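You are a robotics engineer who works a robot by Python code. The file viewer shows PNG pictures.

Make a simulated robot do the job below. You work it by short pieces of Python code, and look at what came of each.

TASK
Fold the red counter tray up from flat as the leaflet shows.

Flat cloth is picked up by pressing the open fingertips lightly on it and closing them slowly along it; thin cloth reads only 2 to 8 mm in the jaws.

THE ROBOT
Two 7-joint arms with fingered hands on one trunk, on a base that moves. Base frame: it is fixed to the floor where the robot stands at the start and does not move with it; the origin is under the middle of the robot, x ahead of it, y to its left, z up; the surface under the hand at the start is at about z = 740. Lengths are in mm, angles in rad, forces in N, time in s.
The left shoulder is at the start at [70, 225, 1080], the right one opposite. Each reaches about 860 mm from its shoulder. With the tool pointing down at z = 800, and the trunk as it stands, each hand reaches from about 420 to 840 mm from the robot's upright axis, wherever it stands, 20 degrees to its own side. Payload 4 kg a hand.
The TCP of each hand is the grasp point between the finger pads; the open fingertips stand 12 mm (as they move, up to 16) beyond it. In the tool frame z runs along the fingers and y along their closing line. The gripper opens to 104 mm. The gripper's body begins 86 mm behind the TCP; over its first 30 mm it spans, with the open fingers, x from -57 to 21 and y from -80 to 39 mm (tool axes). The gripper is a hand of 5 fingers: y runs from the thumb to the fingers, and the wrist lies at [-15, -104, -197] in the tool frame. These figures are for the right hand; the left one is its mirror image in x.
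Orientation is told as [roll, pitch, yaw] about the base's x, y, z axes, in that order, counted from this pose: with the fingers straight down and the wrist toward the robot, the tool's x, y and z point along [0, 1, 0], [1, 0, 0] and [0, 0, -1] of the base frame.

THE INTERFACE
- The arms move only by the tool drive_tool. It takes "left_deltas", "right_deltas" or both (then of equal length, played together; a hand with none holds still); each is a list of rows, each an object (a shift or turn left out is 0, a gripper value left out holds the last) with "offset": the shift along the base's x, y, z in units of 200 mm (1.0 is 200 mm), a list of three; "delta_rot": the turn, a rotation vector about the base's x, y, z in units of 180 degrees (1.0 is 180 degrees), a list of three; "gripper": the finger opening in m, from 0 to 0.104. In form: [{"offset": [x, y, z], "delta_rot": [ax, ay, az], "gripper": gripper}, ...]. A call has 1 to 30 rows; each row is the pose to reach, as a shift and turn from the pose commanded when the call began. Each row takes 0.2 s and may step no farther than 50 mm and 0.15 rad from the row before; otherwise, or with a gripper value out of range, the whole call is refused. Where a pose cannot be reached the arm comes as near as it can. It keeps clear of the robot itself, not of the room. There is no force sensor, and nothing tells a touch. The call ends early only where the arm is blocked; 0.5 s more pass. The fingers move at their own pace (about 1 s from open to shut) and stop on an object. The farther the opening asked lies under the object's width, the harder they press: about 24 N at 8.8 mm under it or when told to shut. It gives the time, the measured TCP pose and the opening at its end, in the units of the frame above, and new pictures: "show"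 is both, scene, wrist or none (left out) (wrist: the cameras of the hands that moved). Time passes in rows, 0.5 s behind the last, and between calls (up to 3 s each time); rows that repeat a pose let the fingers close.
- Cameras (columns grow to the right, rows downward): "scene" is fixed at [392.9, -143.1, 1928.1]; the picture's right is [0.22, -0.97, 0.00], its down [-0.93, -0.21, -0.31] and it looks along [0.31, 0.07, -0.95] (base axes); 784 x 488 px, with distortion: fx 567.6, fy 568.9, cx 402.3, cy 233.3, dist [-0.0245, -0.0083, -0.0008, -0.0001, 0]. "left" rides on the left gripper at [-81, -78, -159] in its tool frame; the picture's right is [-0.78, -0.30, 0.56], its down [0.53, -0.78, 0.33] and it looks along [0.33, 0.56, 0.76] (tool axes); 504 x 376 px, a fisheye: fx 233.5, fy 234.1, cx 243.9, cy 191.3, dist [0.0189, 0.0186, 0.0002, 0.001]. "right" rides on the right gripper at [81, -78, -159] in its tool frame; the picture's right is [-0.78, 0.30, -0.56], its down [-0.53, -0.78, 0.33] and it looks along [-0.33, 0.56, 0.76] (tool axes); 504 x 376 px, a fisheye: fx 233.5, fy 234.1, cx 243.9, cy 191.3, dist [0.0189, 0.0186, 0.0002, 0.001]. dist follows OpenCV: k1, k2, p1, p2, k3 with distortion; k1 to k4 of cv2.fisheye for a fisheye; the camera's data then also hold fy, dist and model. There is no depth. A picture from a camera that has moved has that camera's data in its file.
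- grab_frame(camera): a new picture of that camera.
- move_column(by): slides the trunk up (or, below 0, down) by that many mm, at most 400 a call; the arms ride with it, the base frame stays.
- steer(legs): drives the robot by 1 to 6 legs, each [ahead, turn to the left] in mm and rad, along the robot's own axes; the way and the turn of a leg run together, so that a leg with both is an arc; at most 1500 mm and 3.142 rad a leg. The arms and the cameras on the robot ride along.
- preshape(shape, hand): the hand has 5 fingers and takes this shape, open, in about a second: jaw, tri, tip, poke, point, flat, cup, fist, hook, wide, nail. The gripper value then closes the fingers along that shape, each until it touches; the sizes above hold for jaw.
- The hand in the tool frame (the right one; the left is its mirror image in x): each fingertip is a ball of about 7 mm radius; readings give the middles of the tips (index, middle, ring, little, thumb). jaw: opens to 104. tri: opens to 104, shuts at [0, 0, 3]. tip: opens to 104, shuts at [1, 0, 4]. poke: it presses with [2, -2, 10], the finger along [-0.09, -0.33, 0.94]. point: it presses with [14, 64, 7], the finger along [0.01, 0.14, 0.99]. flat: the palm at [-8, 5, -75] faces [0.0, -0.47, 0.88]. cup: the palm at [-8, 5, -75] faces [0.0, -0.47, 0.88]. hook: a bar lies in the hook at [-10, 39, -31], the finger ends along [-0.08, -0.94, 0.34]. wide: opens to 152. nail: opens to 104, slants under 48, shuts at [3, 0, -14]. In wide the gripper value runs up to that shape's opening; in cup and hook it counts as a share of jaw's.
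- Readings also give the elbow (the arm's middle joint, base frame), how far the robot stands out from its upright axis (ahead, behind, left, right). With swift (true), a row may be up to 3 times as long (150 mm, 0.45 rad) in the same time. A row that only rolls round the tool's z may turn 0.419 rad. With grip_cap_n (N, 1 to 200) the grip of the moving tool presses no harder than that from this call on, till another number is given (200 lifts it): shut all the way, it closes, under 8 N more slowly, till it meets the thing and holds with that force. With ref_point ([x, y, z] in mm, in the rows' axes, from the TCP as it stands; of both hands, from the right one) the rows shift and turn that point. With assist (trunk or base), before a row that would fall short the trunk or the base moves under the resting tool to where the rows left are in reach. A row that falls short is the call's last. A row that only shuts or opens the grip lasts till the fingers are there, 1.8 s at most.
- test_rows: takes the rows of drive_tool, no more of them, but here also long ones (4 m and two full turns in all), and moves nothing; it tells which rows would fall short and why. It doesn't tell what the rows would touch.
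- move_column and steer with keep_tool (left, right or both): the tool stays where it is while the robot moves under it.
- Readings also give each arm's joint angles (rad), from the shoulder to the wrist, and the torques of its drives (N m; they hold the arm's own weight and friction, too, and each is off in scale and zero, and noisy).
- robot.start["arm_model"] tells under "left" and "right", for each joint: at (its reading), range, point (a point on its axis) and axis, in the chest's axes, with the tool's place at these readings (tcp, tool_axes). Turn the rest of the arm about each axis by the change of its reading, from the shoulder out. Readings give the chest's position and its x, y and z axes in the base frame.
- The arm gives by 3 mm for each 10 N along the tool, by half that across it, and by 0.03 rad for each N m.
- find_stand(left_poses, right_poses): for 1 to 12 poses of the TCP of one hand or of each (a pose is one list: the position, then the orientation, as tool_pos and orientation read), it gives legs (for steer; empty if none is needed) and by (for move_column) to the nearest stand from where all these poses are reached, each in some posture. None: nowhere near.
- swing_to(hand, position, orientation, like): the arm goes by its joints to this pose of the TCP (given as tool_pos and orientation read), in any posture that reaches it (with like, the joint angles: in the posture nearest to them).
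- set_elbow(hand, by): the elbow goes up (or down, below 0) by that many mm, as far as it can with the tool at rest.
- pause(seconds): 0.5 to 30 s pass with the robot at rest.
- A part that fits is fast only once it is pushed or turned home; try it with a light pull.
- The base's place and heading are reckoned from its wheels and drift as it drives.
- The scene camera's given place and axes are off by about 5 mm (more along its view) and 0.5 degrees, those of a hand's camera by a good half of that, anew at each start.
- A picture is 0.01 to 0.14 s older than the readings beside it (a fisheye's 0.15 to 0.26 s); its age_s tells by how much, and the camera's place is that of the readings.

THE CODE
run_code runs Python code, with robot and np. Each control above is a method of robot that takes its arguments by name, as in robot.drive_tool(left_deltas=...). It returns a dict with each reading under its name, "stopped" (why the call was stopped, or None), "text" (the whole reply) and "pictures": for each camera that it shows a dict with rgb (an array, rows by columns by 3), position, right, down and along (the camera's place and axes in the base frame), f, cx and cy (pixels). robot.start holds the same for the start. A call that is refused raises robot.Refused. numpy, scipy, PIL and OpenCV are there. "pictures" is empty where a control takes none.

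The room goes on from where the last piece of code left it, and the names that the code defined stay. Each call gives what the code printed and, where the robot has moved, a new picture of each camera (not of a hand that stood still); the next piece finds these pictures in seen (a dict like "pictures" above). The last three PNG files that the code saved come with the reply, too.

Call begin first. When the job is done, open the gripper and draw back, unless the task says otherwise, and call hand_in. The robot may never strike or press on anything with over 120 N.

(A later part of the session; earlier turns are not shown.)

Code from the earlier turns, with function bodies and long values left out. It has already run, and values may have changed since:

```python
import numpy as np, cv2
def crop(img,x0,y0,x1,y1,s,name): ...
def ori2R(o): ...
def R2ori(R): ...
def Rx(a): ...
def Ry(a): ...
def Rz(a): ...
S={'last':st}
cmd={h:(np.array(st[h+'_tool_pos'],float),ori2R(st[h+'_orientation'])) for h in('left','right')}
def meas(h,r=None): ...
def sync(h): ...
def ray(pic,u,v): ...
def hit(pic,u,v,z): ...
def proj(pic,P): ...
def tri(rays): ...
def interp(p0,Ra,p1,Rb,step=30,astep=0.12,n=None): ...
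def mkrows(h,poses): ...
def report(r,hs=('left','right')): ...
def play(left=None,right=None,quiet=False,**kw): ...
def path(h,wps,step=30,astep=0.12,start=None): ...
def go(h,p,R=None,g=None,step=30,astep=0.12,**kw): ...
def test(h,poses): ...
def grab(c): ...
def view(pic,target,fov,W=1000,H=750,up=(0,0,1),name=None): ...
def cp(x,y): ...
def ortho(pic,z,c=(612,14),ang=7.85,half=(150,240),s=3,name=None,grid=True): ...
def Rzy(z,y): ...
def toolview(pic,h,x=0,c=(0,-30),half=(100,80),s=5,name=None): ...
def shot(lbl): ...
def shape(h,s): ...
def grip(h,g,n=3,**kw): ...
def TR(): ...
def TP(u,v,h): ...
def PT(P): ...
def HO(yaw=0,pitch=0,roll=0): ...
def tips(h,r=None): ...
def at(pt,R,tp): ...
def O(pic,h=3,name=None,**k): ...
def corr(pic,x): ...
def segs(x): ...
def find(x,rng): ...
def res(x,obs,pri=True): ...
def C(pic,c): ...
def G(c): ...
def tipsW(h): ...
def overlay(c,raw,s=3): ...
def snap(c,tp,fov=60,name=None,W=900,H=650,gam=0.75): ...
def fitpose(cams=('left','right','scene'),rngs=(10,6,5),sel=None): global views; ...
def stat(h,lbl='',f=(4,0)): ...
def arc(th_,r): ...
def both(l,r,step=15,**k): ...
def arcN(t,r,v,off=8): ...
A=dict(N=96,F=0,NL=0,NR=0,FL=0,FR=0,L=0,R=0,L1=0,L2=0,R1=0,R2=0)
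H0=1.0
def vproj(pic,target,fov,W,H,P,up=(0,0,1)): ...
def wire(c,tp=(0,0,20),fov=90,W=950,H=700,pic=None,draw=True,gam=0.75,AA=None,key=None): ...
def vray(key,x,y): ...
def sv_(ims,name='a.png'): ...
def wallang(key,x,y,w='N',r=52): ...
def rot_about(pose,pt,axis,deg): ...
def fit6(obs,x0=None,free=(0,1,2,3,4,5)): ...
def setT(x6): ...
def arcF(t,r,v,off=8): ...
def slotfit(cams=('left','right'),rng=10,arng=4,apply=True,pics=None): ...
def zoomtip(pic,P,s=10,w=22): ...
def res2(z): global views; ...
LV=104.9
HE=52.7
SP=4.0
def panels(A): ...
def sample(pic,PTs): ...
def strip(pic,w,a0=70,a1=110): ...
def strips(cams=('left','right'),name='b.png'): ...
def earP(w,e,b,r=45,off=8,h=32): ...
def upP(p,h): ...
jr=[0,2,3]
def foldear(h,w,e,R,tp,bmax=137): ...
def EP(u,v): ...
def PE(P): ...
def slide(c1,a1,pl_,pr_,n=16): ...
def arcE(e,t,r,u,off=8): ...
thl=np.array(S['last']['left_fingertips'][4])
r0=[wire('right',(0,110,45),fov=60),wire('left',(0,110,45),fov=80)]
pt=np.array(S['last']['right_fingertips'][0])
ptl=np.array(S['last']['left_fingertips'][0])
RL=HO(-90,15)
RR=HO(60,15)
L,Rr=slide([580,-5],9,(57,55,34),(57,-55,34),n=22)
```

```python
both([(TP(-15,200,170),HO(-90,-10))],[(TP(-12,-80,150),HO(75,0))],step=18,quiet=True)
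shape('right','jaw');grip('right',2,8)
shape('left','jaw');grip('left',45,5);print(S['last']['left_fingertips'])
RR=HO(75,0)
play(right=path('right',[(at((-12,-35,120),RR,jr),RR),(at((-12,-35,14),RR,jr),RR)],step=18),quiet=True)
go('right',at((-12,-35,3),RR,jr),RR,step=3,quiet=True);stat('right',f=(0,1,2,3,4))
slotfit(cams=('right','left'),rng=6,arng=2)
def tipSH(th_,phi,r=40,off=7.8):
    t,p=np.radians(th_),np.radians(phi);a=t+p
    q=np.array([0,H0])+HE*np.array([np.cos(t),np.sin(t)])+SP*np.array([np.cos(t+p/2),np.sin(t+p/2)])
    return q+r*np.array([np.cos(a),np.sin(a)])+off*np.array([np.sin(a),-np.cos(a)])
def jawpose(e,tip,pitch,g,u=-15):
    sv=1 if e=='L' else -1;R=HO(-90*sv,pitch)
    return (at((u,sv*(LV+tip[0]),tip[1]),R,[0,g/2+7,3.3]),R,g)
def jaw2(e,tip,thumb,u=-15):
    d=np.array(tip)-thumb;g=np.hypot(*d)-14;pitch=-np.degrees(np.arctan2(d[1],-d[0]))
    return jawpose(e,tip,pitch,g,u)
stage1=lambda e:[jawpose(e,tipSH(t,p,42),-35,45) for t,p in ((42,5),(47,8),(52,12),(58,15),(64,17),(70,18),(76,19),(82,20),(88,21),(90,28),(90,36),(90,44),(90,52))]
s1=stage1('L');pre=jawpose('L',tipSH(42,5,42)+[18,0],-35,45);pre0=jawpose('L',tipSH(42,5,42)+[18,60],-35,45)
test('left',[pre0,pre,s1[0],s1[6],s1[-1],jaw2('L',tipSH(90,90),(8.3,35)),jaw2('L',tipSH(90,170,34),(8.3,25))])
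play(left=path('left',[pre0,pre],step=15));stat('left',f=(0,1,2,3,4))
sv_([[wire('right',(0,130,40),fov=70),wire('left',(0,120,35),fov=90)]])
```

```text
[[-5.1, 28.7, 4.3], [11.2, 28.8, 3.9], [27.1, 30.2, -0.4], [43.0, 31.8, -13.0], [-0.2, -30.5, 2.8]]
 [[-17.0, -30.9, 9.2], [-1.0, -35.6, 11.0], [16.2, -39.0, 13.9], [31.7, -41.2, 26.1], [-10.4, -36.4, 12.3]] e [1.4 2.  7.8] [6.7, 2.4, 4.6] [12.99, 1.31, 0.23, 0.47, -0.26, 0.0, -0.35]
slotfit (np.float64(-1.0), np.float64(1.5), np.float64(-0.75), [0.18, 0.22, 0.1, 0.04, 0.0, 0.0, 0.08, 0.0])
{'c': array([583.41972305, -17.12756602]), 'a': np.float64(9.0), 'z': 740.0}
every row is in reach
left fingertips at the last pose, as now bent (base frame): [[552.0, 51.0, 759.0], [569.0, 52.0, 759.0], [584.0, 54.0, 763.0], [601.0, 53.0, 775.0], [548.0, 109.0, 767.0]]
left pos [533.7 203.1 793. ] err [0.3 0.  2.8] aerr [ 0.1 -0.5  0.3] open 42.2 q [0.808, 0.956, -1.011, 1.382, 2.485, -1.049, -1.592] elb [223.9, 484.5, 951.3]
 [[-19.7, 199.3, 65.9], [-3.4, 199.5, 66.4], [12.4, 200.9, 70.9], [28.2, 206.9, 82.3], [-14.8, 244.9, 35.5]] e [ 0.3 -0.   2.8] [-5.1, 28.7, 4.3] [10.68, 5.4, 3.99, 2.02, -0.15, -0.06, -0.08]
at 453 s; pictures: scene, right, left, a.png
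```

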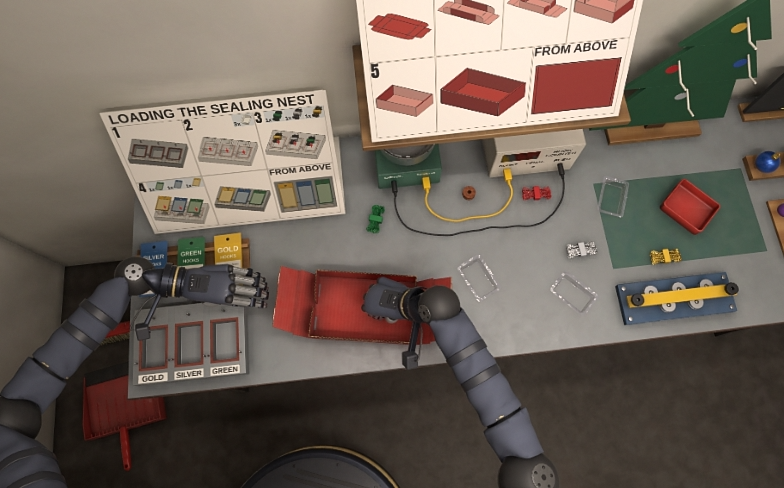

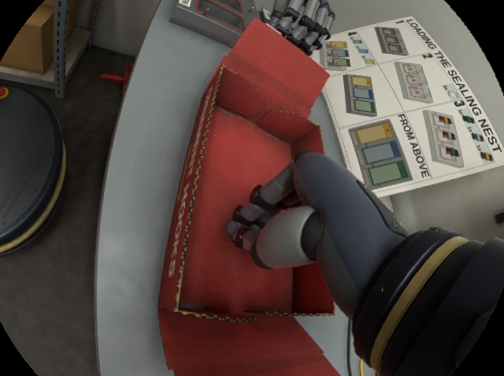

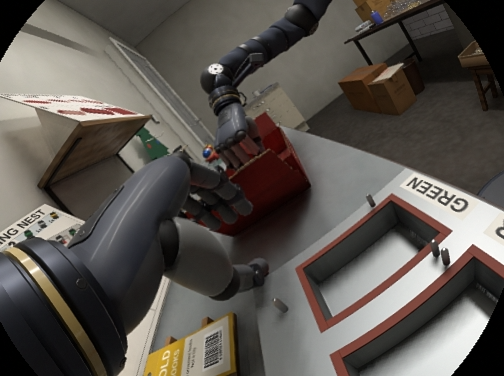

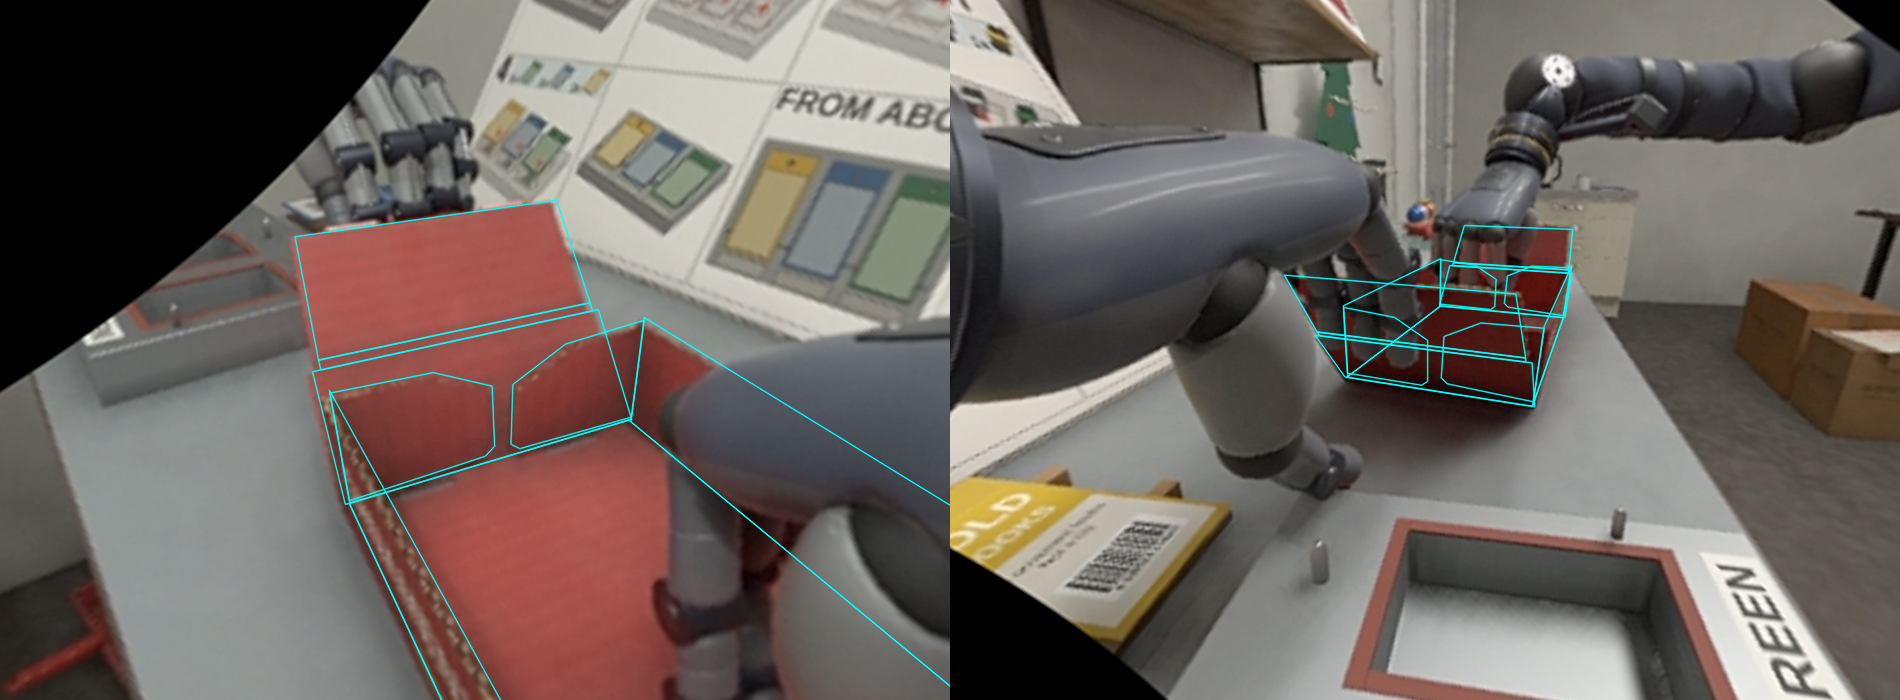

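```python
p,R=cmd['left'];play(left=[(p+[0,0,5],R),(p+[0,0,10],R)],quiet=True);stat('left',f=(0,4))
stage1=lambda e:[jawpose(e,tipSH(t,p,r),-35,45) for t,p,r in ((47,8,45),(52,12,44),(58,15,43),(64,17,42),(70,18,42),(76,19,42),(82,20,42),(88,21,42),(90,28,41),(90,36,41),(90,44,40),(90,52,40))]
s1=stage1('L')
play(left=path('left',[s1[0]],step=8)+s1[1:8],quiet=True);stat('left',f=(0,1,2,3,4))
A.update(L=88,L1=11,L2=11)
r0=[wire('right',(0,110,50),fov=60),wire('left',(0,100,50),fov=80)]
play(left=s1[8:],quiet=True);stat('left',f=(0,1,2,3,4))
A.update(L=90,L1=26,L2=26)
sv_([r0,[wire('right',(0,110,50),fov=60),wire('left',(0,100,50),fov=80)]])
```

```text
[[-18.6, 198.7, 72.7], [-13.0, 249.5, 39.6]] e [ 1.5 -0.6 -0.3] [-5.1, 28.7, 4.3] [12.87, 5.02, 6.56, 3.17, 0.94, -0.1, -0.03]
 [[-21.5, 99.1, 97.6], [-5.0, 98.7, 97.4], [10.6, 100.7, 102.5], [26.4, 106.7, 113.8], [-16.6, 148.9, 65.2]] e [-1.4 -0.8 -1. ] [-5.1, 28.7, 4.3] [13.74, 3.42, 6.42, 3.2, 0.92, 0.32, 0.02]
 [[-19.4, 76.5, 87.9], [-2.5, 77.2, 86.8], [13.2, 79.2, 91.9], [29.0, 85.2, 103.2], [-14.0, 127.4, 54.6]] e [1.1 1.2 0.2] [-5.5, 30.2, 4.2] [13.75, 2.51, 6.02, 4.26, 0.71, 0.21, 0.06]
at 459 s; pictures: scene, left, a.png
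```

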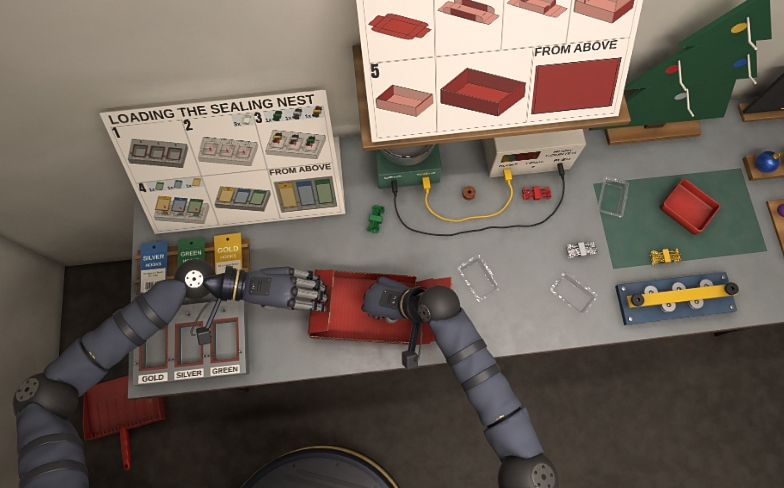

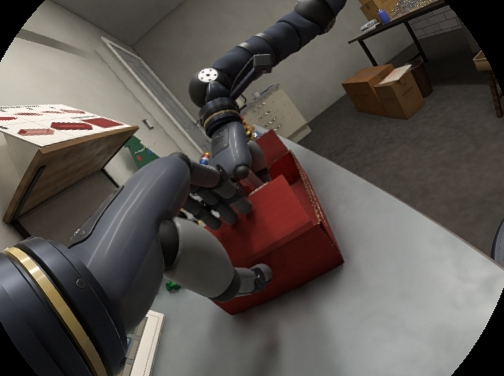

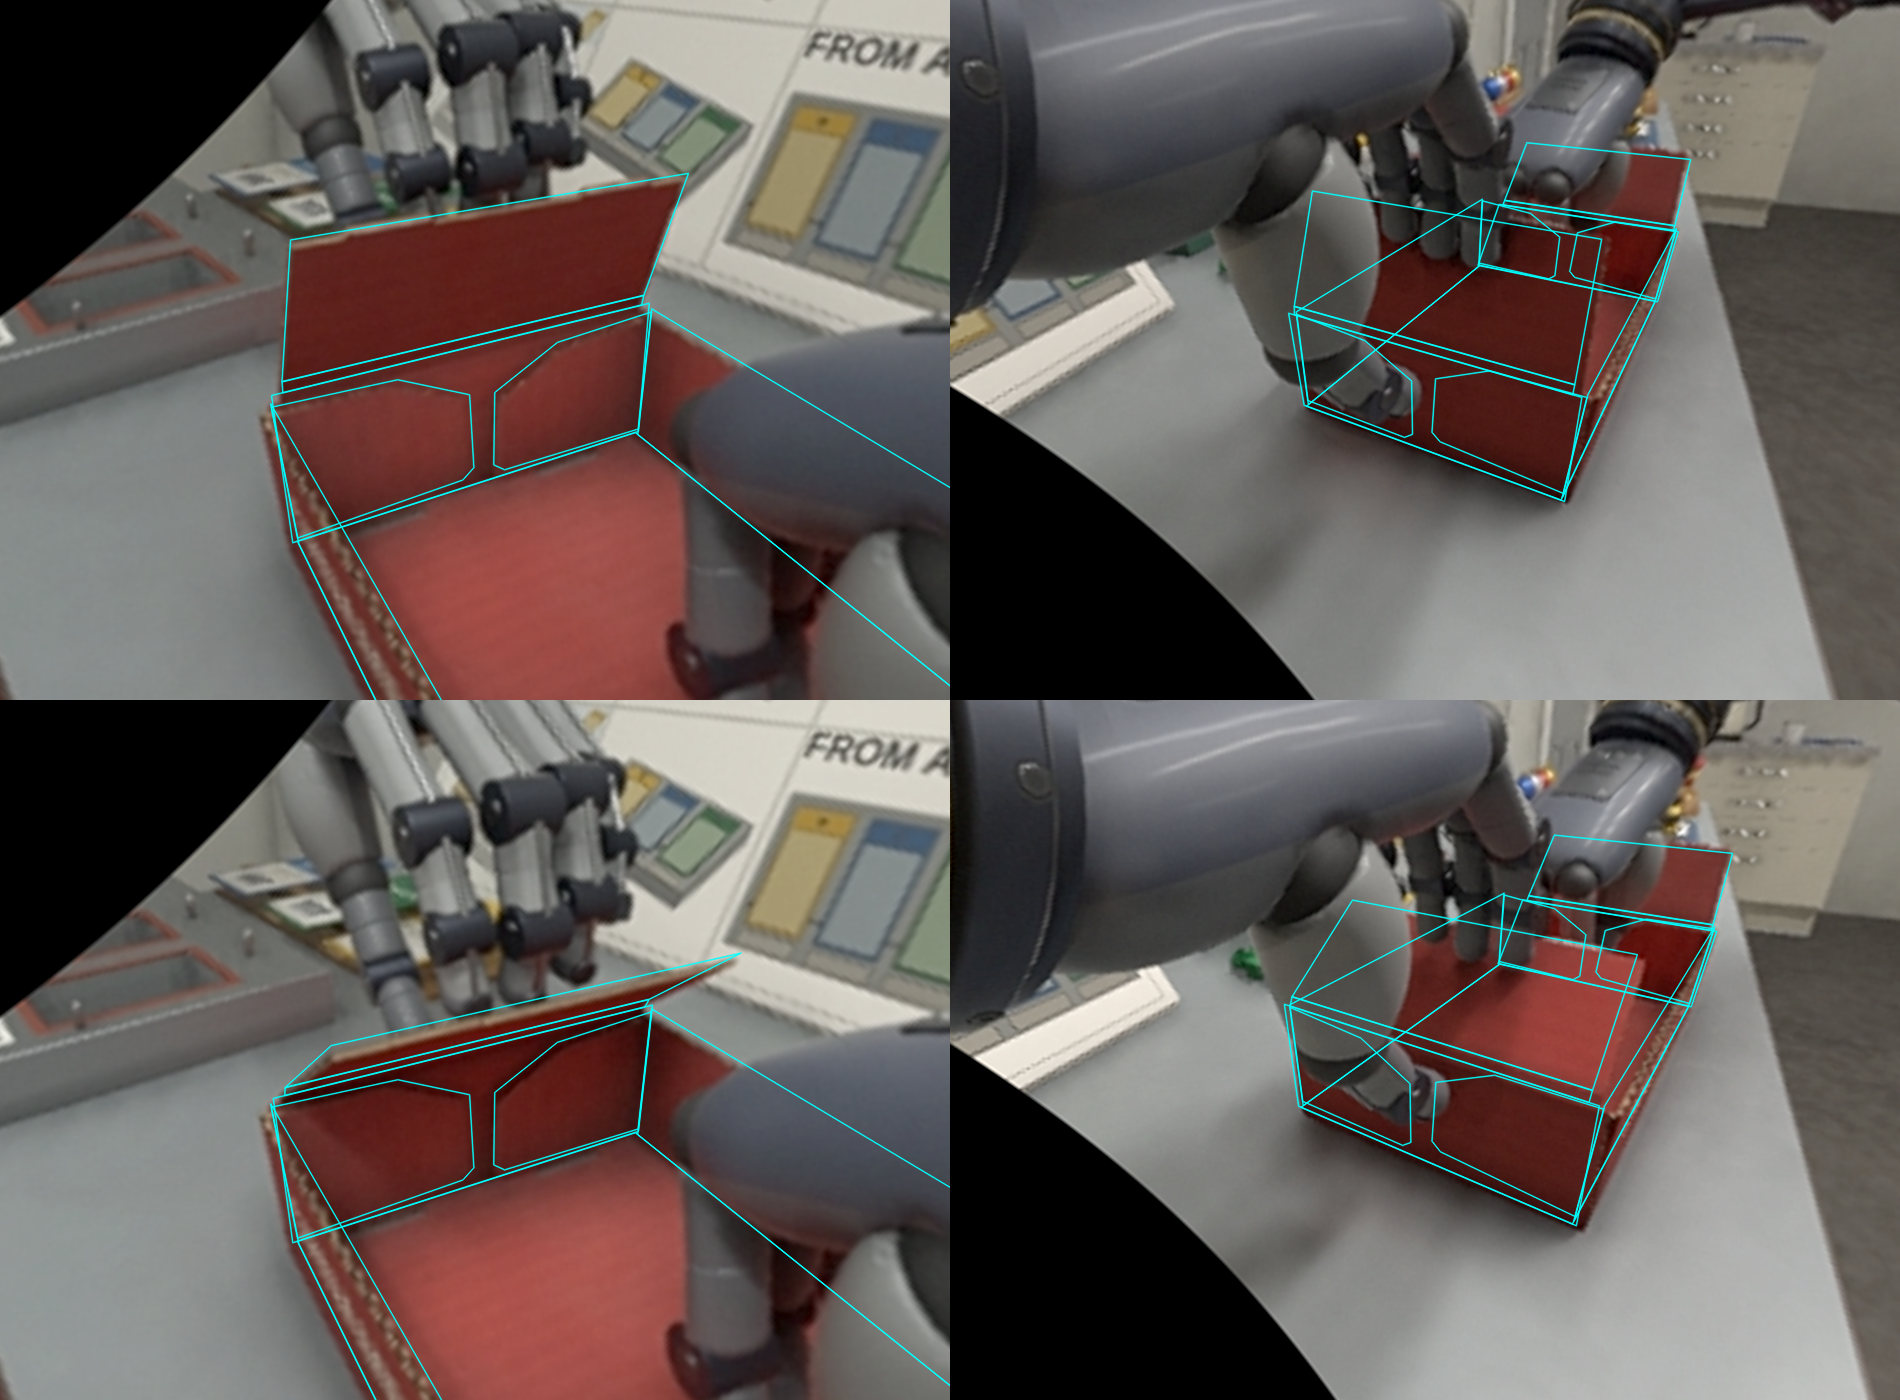

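```python
def jawq(e,tip,thumb,g,u=-15):
    # opening g fixed: keep the fingers on their path, the thumb's height follows
    L=g+14;ds=thumb[0]-tip[0]
    if L>=ds: pitch=-np.degrees(np.arccos(ds/L))*np.sign(tip[1]-thumb[1])
    else: pitch=0
    return jawpose(e,tip,pitch,g,u)
def stage2(e): return [jawpose(e,tipSH(90,p),pi,45) for p,pi in ((60,-35),(68,-34),(76,-33),(83,-32),(90,-30))]
def stage3(e):
    out=[]
    for p,ht,r in((98,34,40),(108,33,40),(120,32,40)):
        out+=[jaw2(e,tipSH(90,p,r),(8.3,ht))]
    return out
play(left=stage2('L'),quiet=True);stat('left',f=(0,1,2,3,4))
A.update(L1=45,L2=45)
r0=[wire('right',(0,90,40),fov=60),wire('left',(0,90,40),fov=80)]
s3=[jawq('L',tipSH(90,p),(8.3,33),g) for p,g in((96,45),(102,41.5),(108,41.5),(114,38),(120,38))]
print([round(np.degrees(np.arcsin(-(q[1][2,1]))),1) for q in s3])
play(left=[q for q in s3 for _ in range(2)],quiet=True);stat('left',f=(0,1,2,3,4))
A.update(L1=60,L2=60)
sv_([r0,[wire('right',(0,90,40),fov=60),wire('left',(0,90,40),fov=80)]])
```

```text
[[-21.1, 62.4, 62.7], [-4.2, 63.1, 61.6], [11.5, 64.7, 66.8], [27.4, 69.7, 78.5], [-15.7, 115.8, 33.6]] e [-0.5  1.3 -1.3] [-5.5, 30.2, 4.2] [14.58, 1.78, 6.02, 3.38, 0.55, 0.33, 0.06]
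[np.float64(-28.5), np.float64(-20.0), np.float64(-20.5), np.float64(-8.9), np.float64(-14.7)]
Traceback (most recent call last):
  File "code72", line 19, in <module>
    play(left=[q for q in s3 for _ in range(2)],quiet=True);stat('left',f=(0,1,2,3,4))
    ~~~~^^^^^^^^^^^^^^^^^^^^^^^^^^^^^^^^^^^^^^^^^^^^^^^^^^^
  File "code2", line 65, in play
    r=robot.drive_tool(**a,**kw);S['last']=r
Refused: row 7 steps farther than a row can; nothing moved
at 460 s; pictures: scene, left
```

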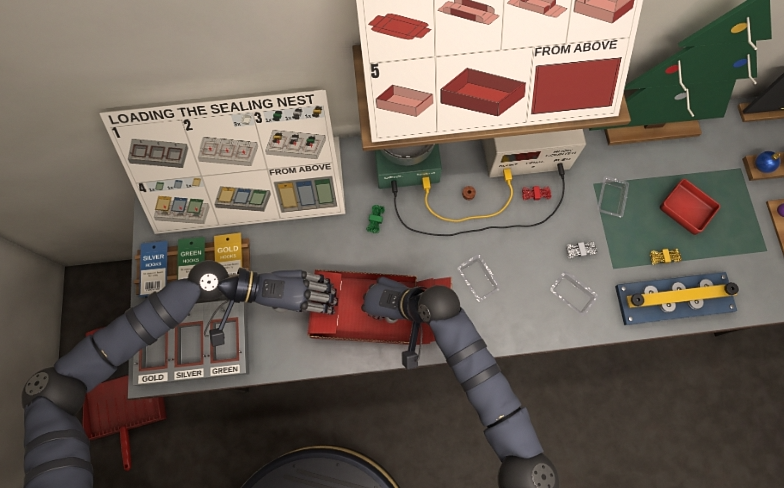

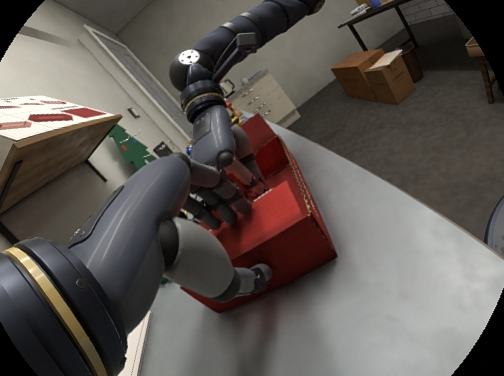

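```python
from scipy.optimize import brentq
def rphi(p): return np.interp(p,[90,135,180],[40,39,33])
def htphi(p): return np.interp(p,[90,135,180],[35,30,23])
def closing(e,gs,ts=8.3):
    out=[]
    for g in gs:
        f=lambda p:np.hypot(*(tipSH(90,p,rphi(p))-[ts,htphi(p)]))-14-g
        p=brentq(f,85,185);out.append((p,jaw2(e,tipSH(90,p,rphi(p)),(ts,htphi(p)))))
    return out
gs=[41.7,38.4,35.1,31.8,28.5,25.2,21.9,18.6,15.3,12,8.7]
CL=closing('L',gs)
print([(round(p),round(q[2],1),round(np.degrees(np.arcsin(-(q[1][2,1]))),1)) for p,q in CL])
sv_([r0])
```

```text
[(104, np.float64(41.7), np.float64(-21.5)), (116, np.float64(38.4), np.float64(-15.1)), (125, np.float64(35.1), np.float64(-9.7)), (134, np.float64(31.8), np.float64(-4.8)), (140, np.float64(28.5), np.float64(-1.9)), (147, np.float64(25.2), np.float64(0.5)), (153, np.float64(21.9), np.float64(2.6)), (159, np.float64(18.6), np.float64(4.3)), (164, np.float64(15.3), np.float64(5.6)), (170, np.float64(12.0), np.float64(6.5)), (176, np.float64(8.7), np.float64(6.8))]
at 460 s; pictures: a.png
```

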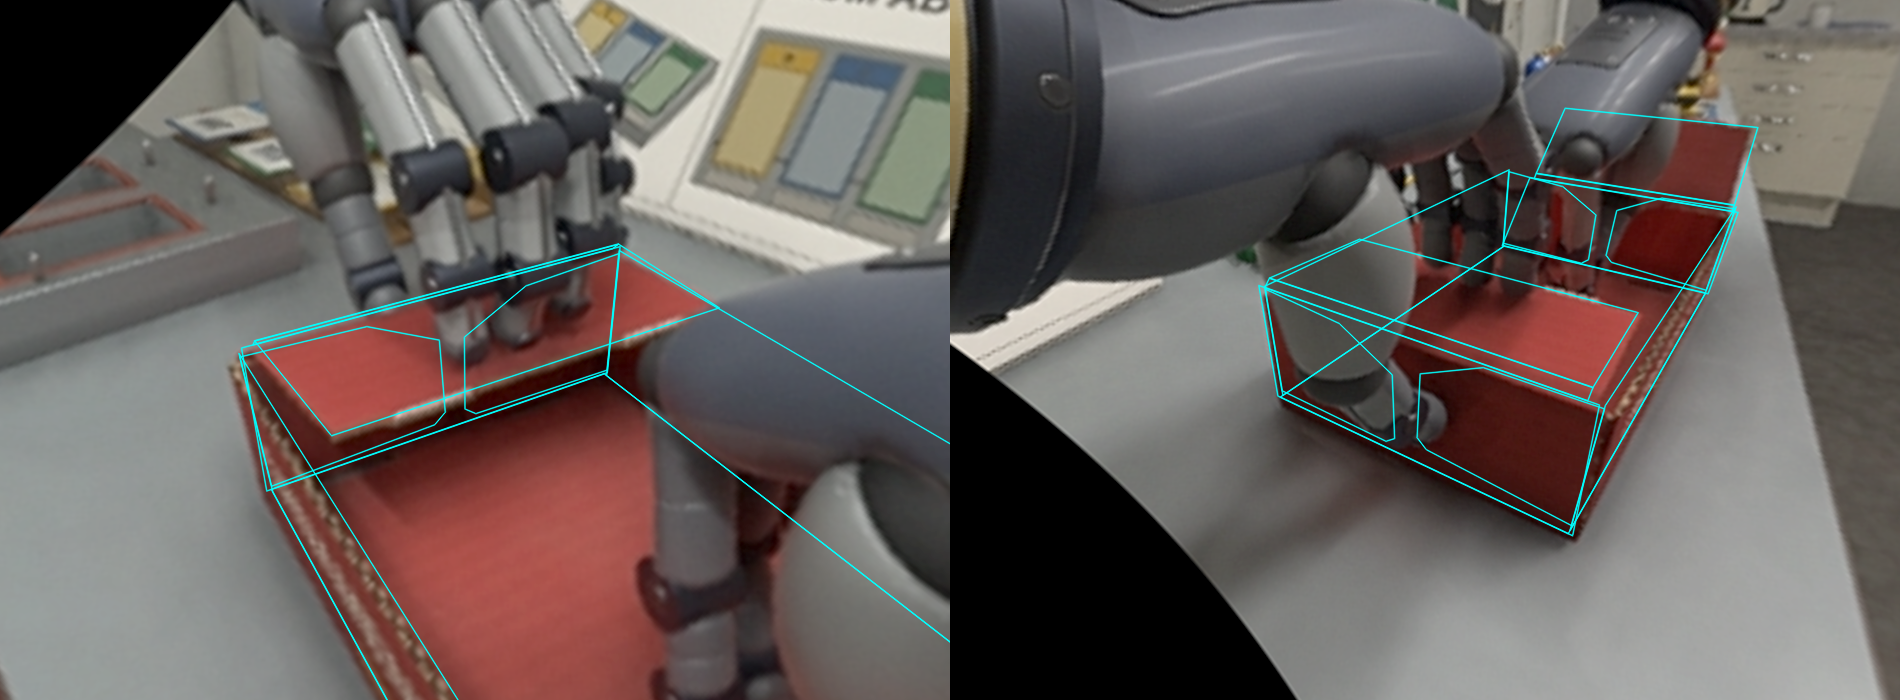

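```python
def runclose(h,items,n=3):
    seq=[];p,R=cmd[h]
    for _,q in items:
        seq+=[(a,b,q[2]) for a,b in interp(p,R,q[0],q[1],n=n)];p,R=q[0],q[1]
    play(**{h:seq},quiet=True);stat(h,f=(0,1,2,3,4));print('open',S['last'][h+'_opening'])
runclose('left',CL[:3])
A.update(L1=62,L2=63)
r0=[wire('right',(0,90,30),fov=55),wire('left',(0,100,30),fov=70)]
runclose('left',CL[3:7])
A.update(L1=76,L2=77)
sv_([r0,[wire('right',(0,90,30),fov=55),wire('left',(0,100,30),fov=70)]])
```

```text
[[-21.1, 66.6, 38.1], [-3.8, 66.2, 38.7], [12.1, 71.6, 41.7], [28.2, 70.7, 55.1], [-14.7, 115.4, 31.5]] e [ 0.2  1.7 -0.1] [-6.2, 24.3, 4.5] [14.74, 1.39, 6.98, 2.27, 0.39, 0.5, -0.03]
open 34.2
 [[-20.3, 83.3, 25.5], [-3.5, 81.1, 26.5], [12.6, 80.4, 28.9], [28.5, 79.8, 41.5], [-14.4, 111.6, 27.9]] e [ 0.4  1.5 -0.8] [-5.7, 13.5, 2.7] [15.42, -2.38, 6.49, 2.99, 0.55, 1.21, 0.08]
open 22.7
at 465 s; pictures: scene, left, a.png
```

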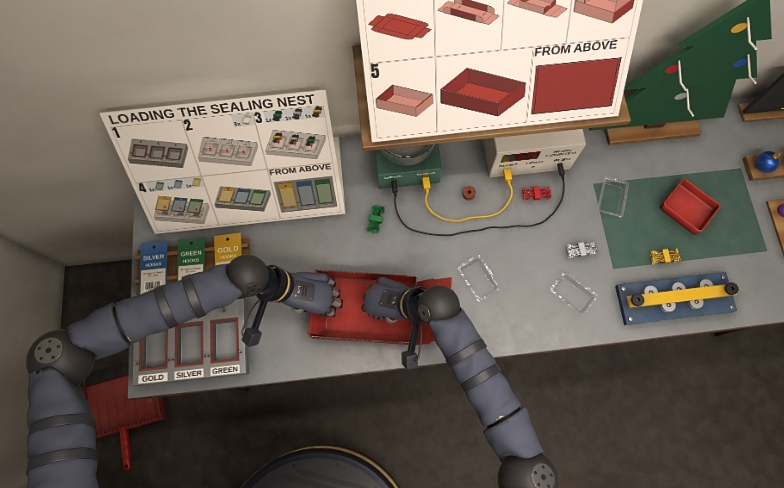

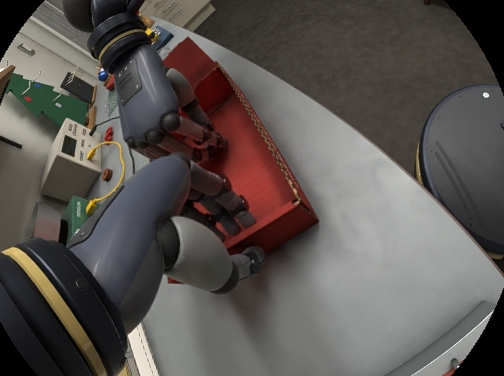

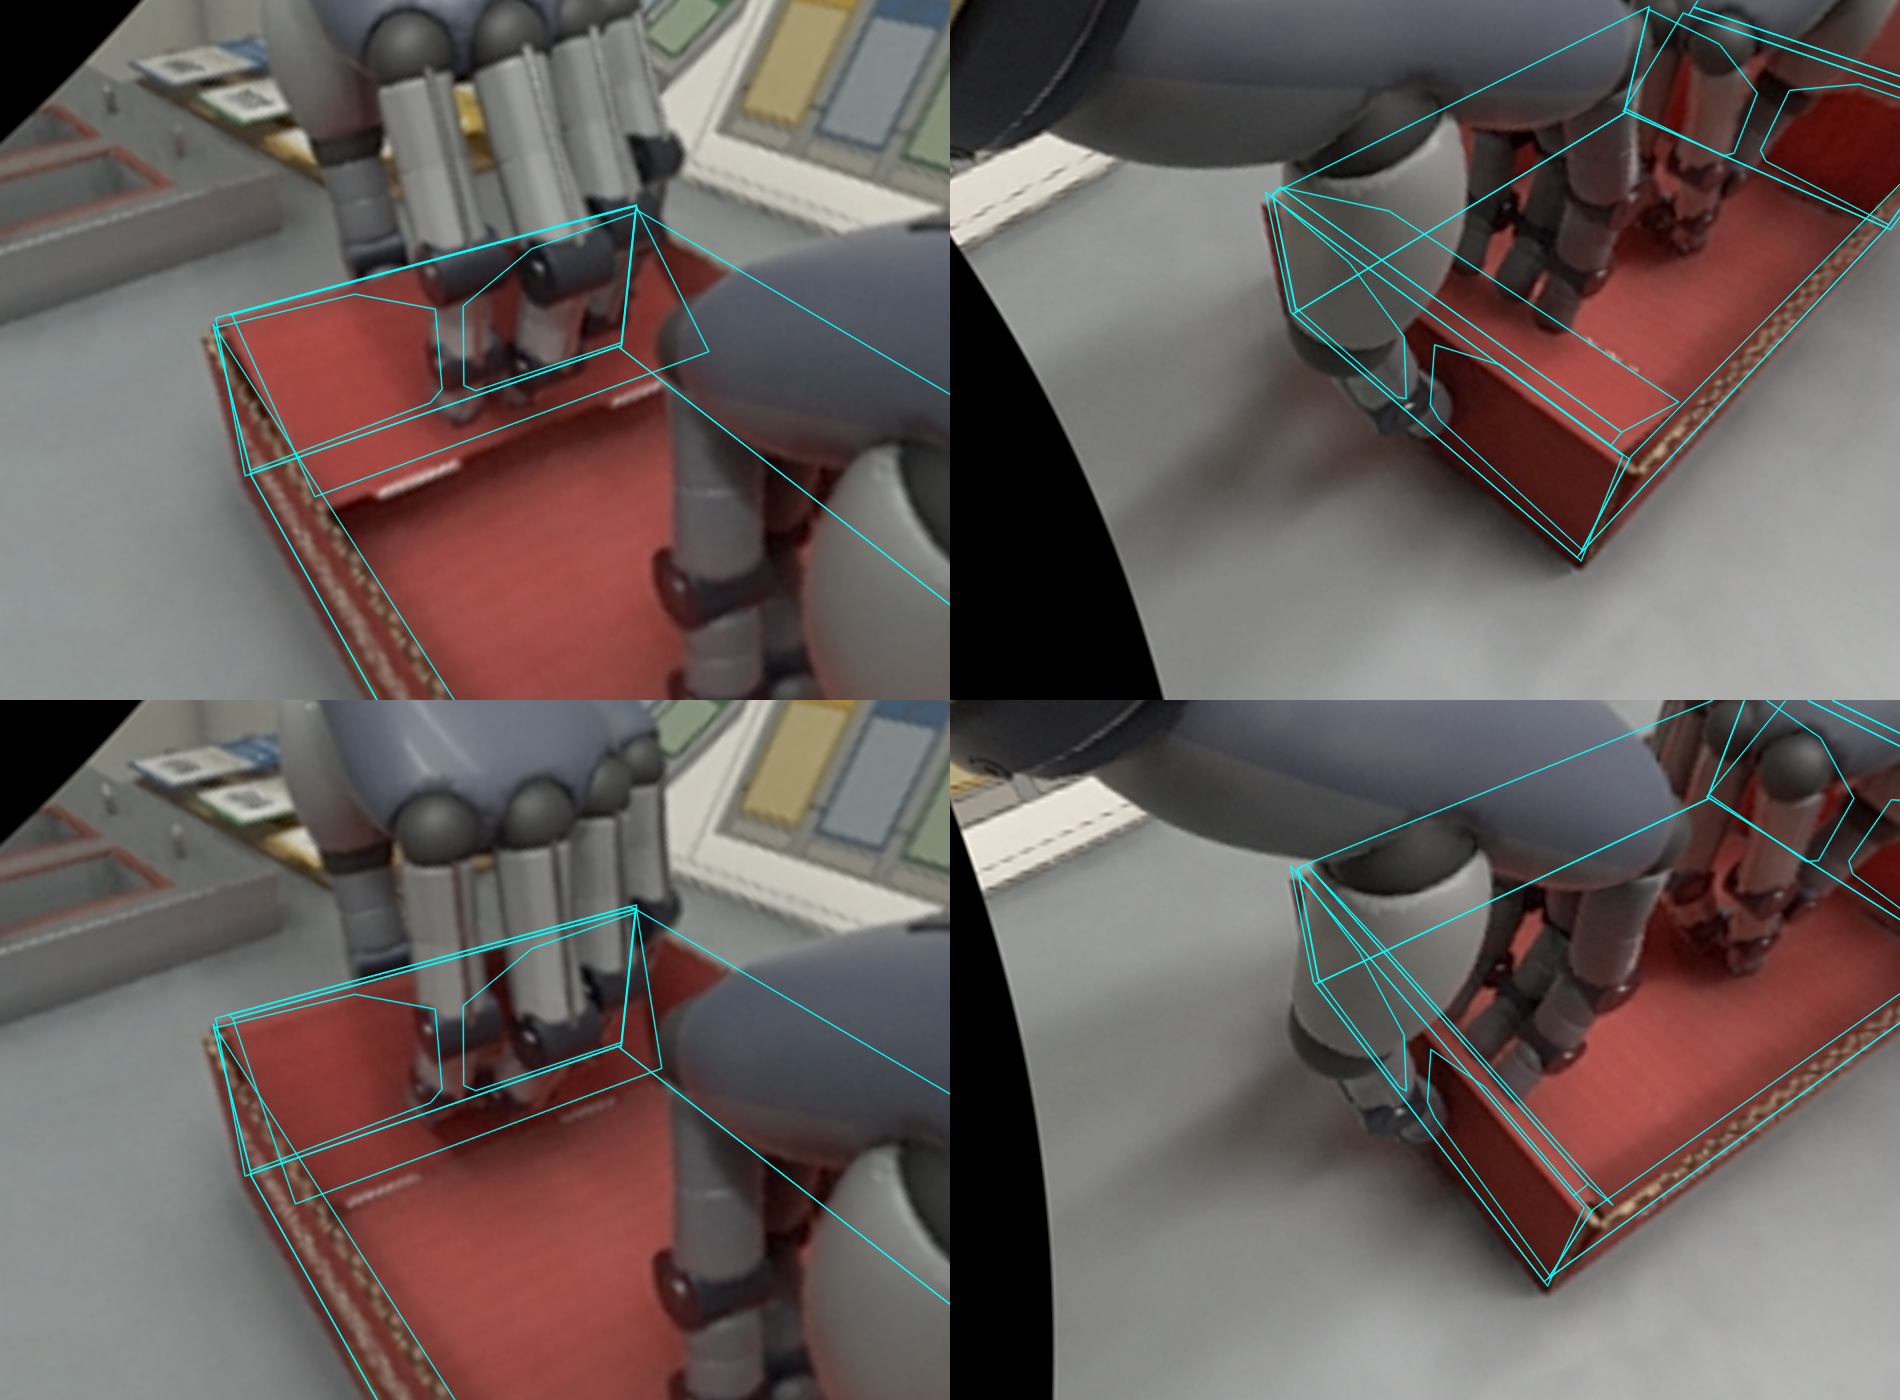

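```python
runclose('left',CL[7:9])
A.update(L1=84,L2=84)
r0=[wire('right',(0,100,20),fov=45,draw=False),wire('left',(0,100,30),fov=70)]
runclose('left',CL[9:])
A.update(L1=90,L2=90)
sv_([r0,[wire('right',(0,100,20),fov=45,draw=False),wire('left',(0,100,30),fov=70)]])
```

```text
[[-20.0, 85.6, 26.4], [-3.0, 84.3, 26.7], [13.5, 86.0, 29.2], [28.0, 82.0, 41.5], [-15.4, 111.0, 28.9]] e [ 1.  -0.1  2.8] [-6.0, 12.9, 2.5] [14.82, -2.13, 5.34, 1.57, 0.43, 0.47, 0.09]
open 18.5
 [[-20.5, 86.7, 27.0], [-4.9, 86.8, 27.0], [13.0, 87.0, 29.9], [28.3, 85.4, 42.4], [-15.3, 111.6, 29.5]] e [ 0.5 -2.3  5.3] [-6.0, 12.9, 2.5] [13.88, -0.74, 4.63, 0.44, -0.31, 0.11, -0.03]
open 14.3
at 469 s; pictures: scene, left, a.png
```

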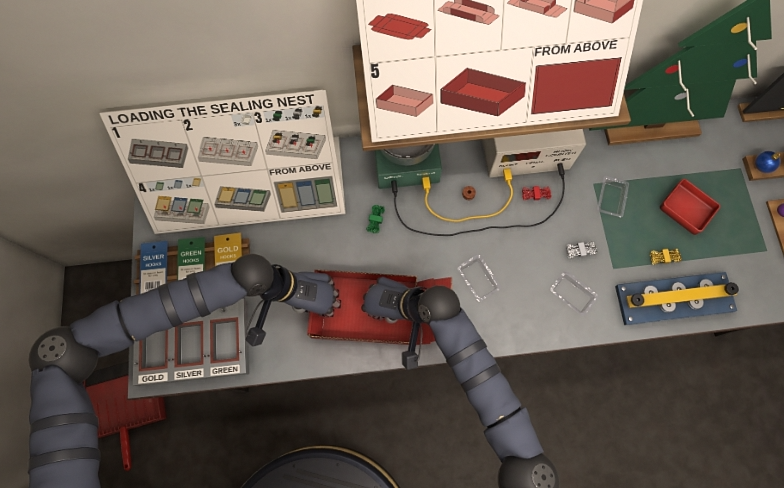

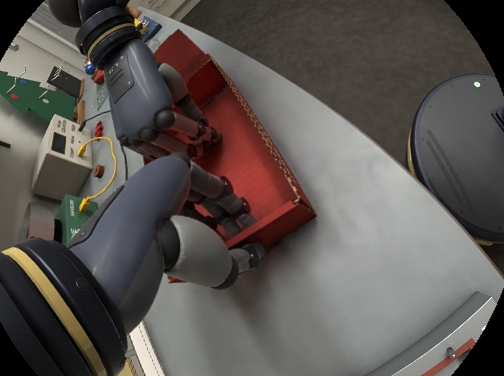

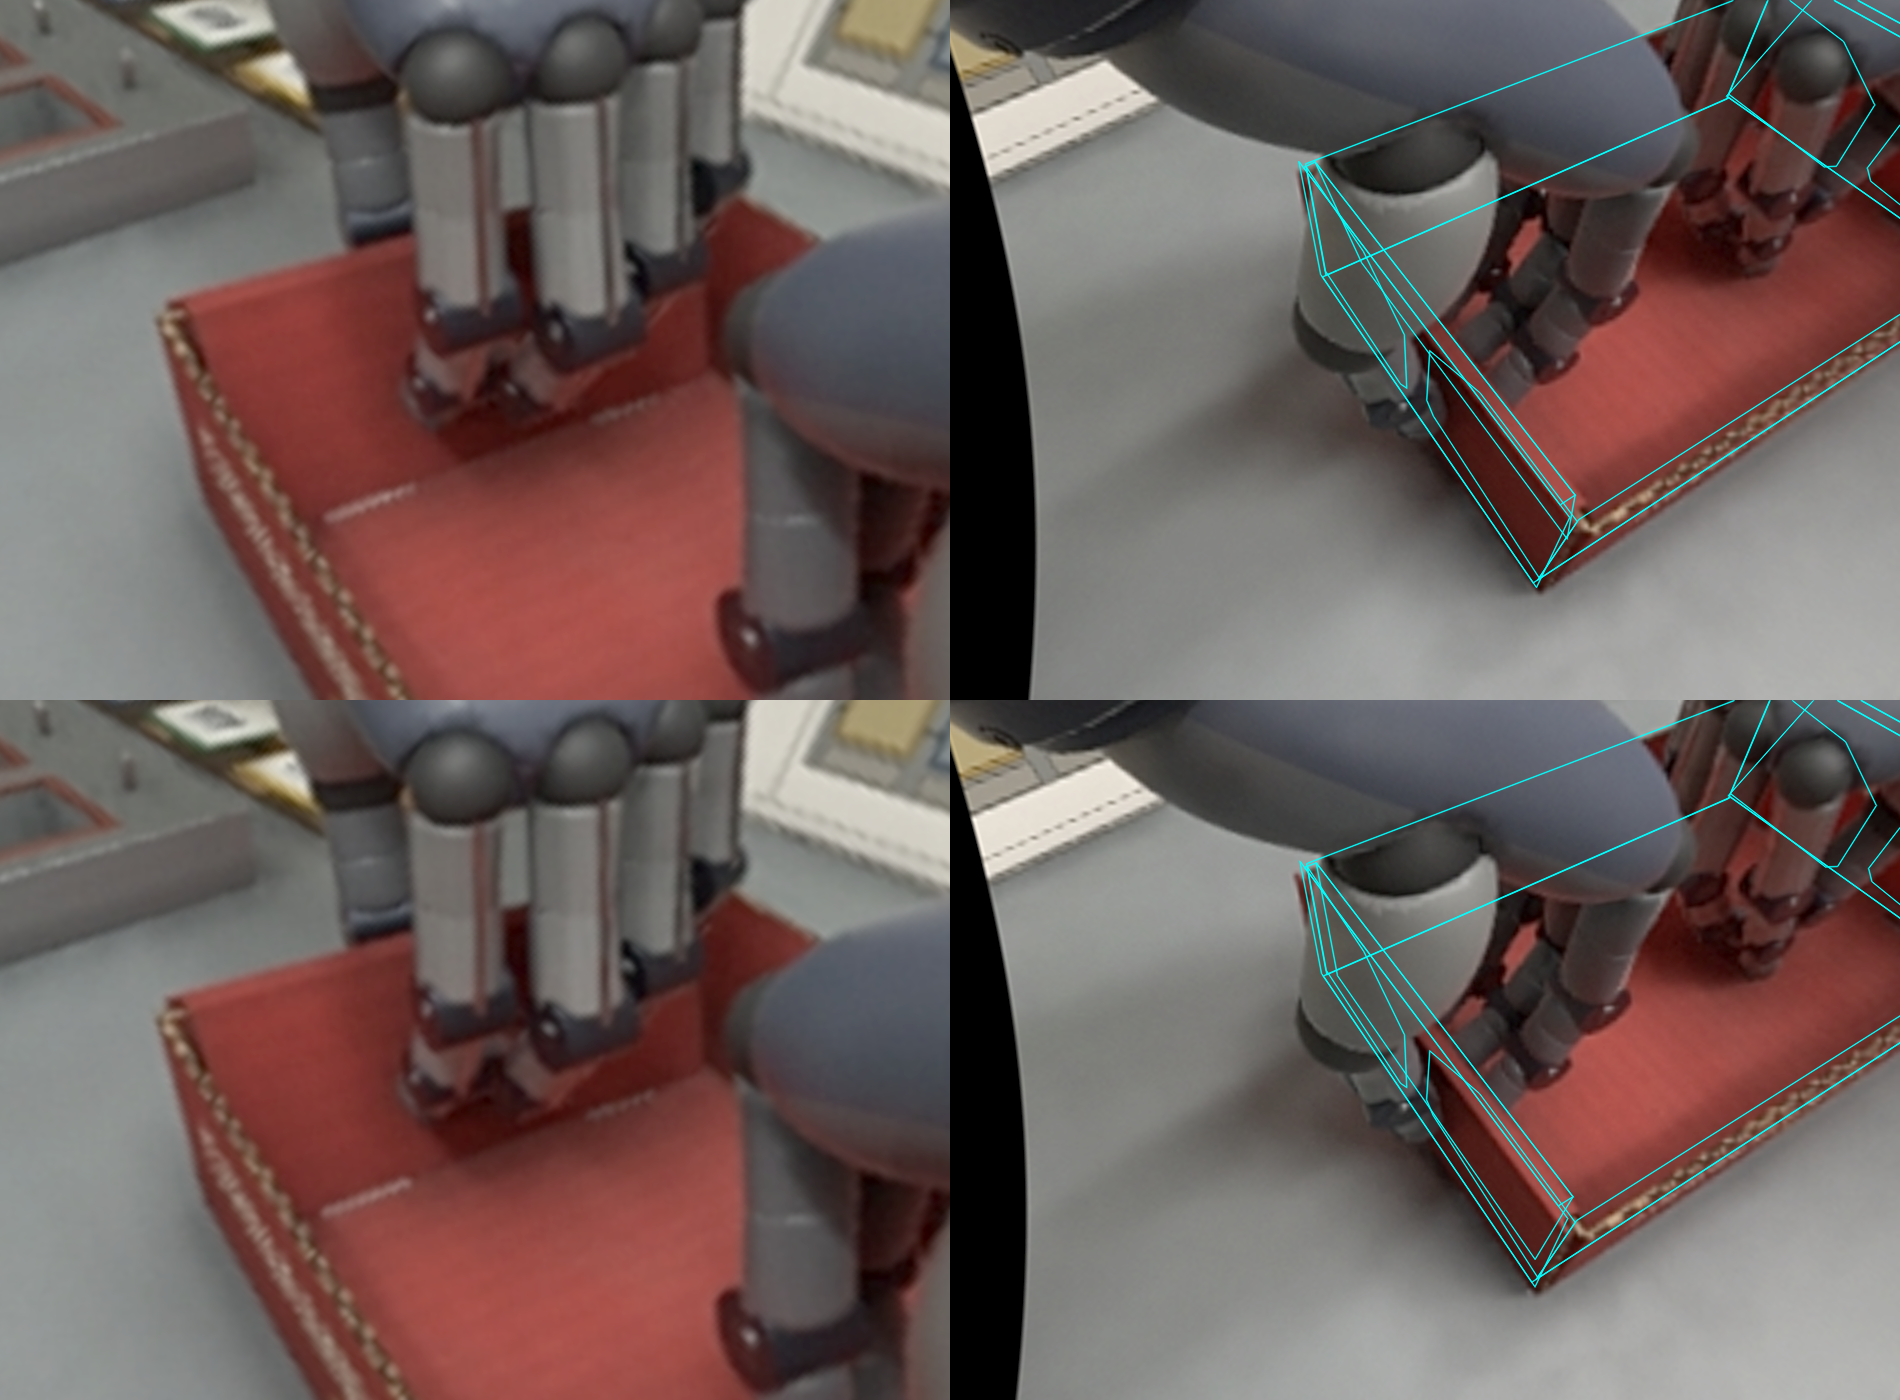

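```python
p,R=cmd['left']
play(left=[(p+[0,0,d],R) for d in (2,4,6,7)],quiet=True);stat('left',f=(0,1,2,3,4));print(S['last']['left_opening'])
r0=[wire('right',(0,100,20),fov=45,draw=False),wire('left',(0,100,30),fov=70,draw=False)]
grip('left',3,5,grip_cap_n=25);stat('left',f=(0,1,2,3,4));print(S['last']['left_opening'])
sv_([r0,[wire('right',(0,100,20),fov=45,draw=False),wire('left',(0,100,30),fov=70,draw=False)]])
```

```text
[[-21.3, 87.6, 26.0], [-3.8, 87.2, 28.2], [12.3, 88.5, 30.5], [27.7, 86.9, 43.0], [-16.0, 113.1, 30.2]] e [-0.1 -0.8 -1. ] [-6.1, 13.7, 4.1] [16.87, 1.09, 6.95, 1.01, 0.07, -0.08, 0.01]
13.7
 [[-20.0, 94.5, 27.7], [-4.4, 93.9, 28.4], [13.6, 93.1, 31.9], [29.4, 91.5, 44.2], [-14.9, 110.9, 30.6]] e [ 1.3  1.1 -0.8] [-6.3, 8.6, 3.1] [18.16, -1.81, 8.32, 2.13, 0.48, 0.99, 0.13]
8.2
at 472 s; pictures: scene, left, a.png
```

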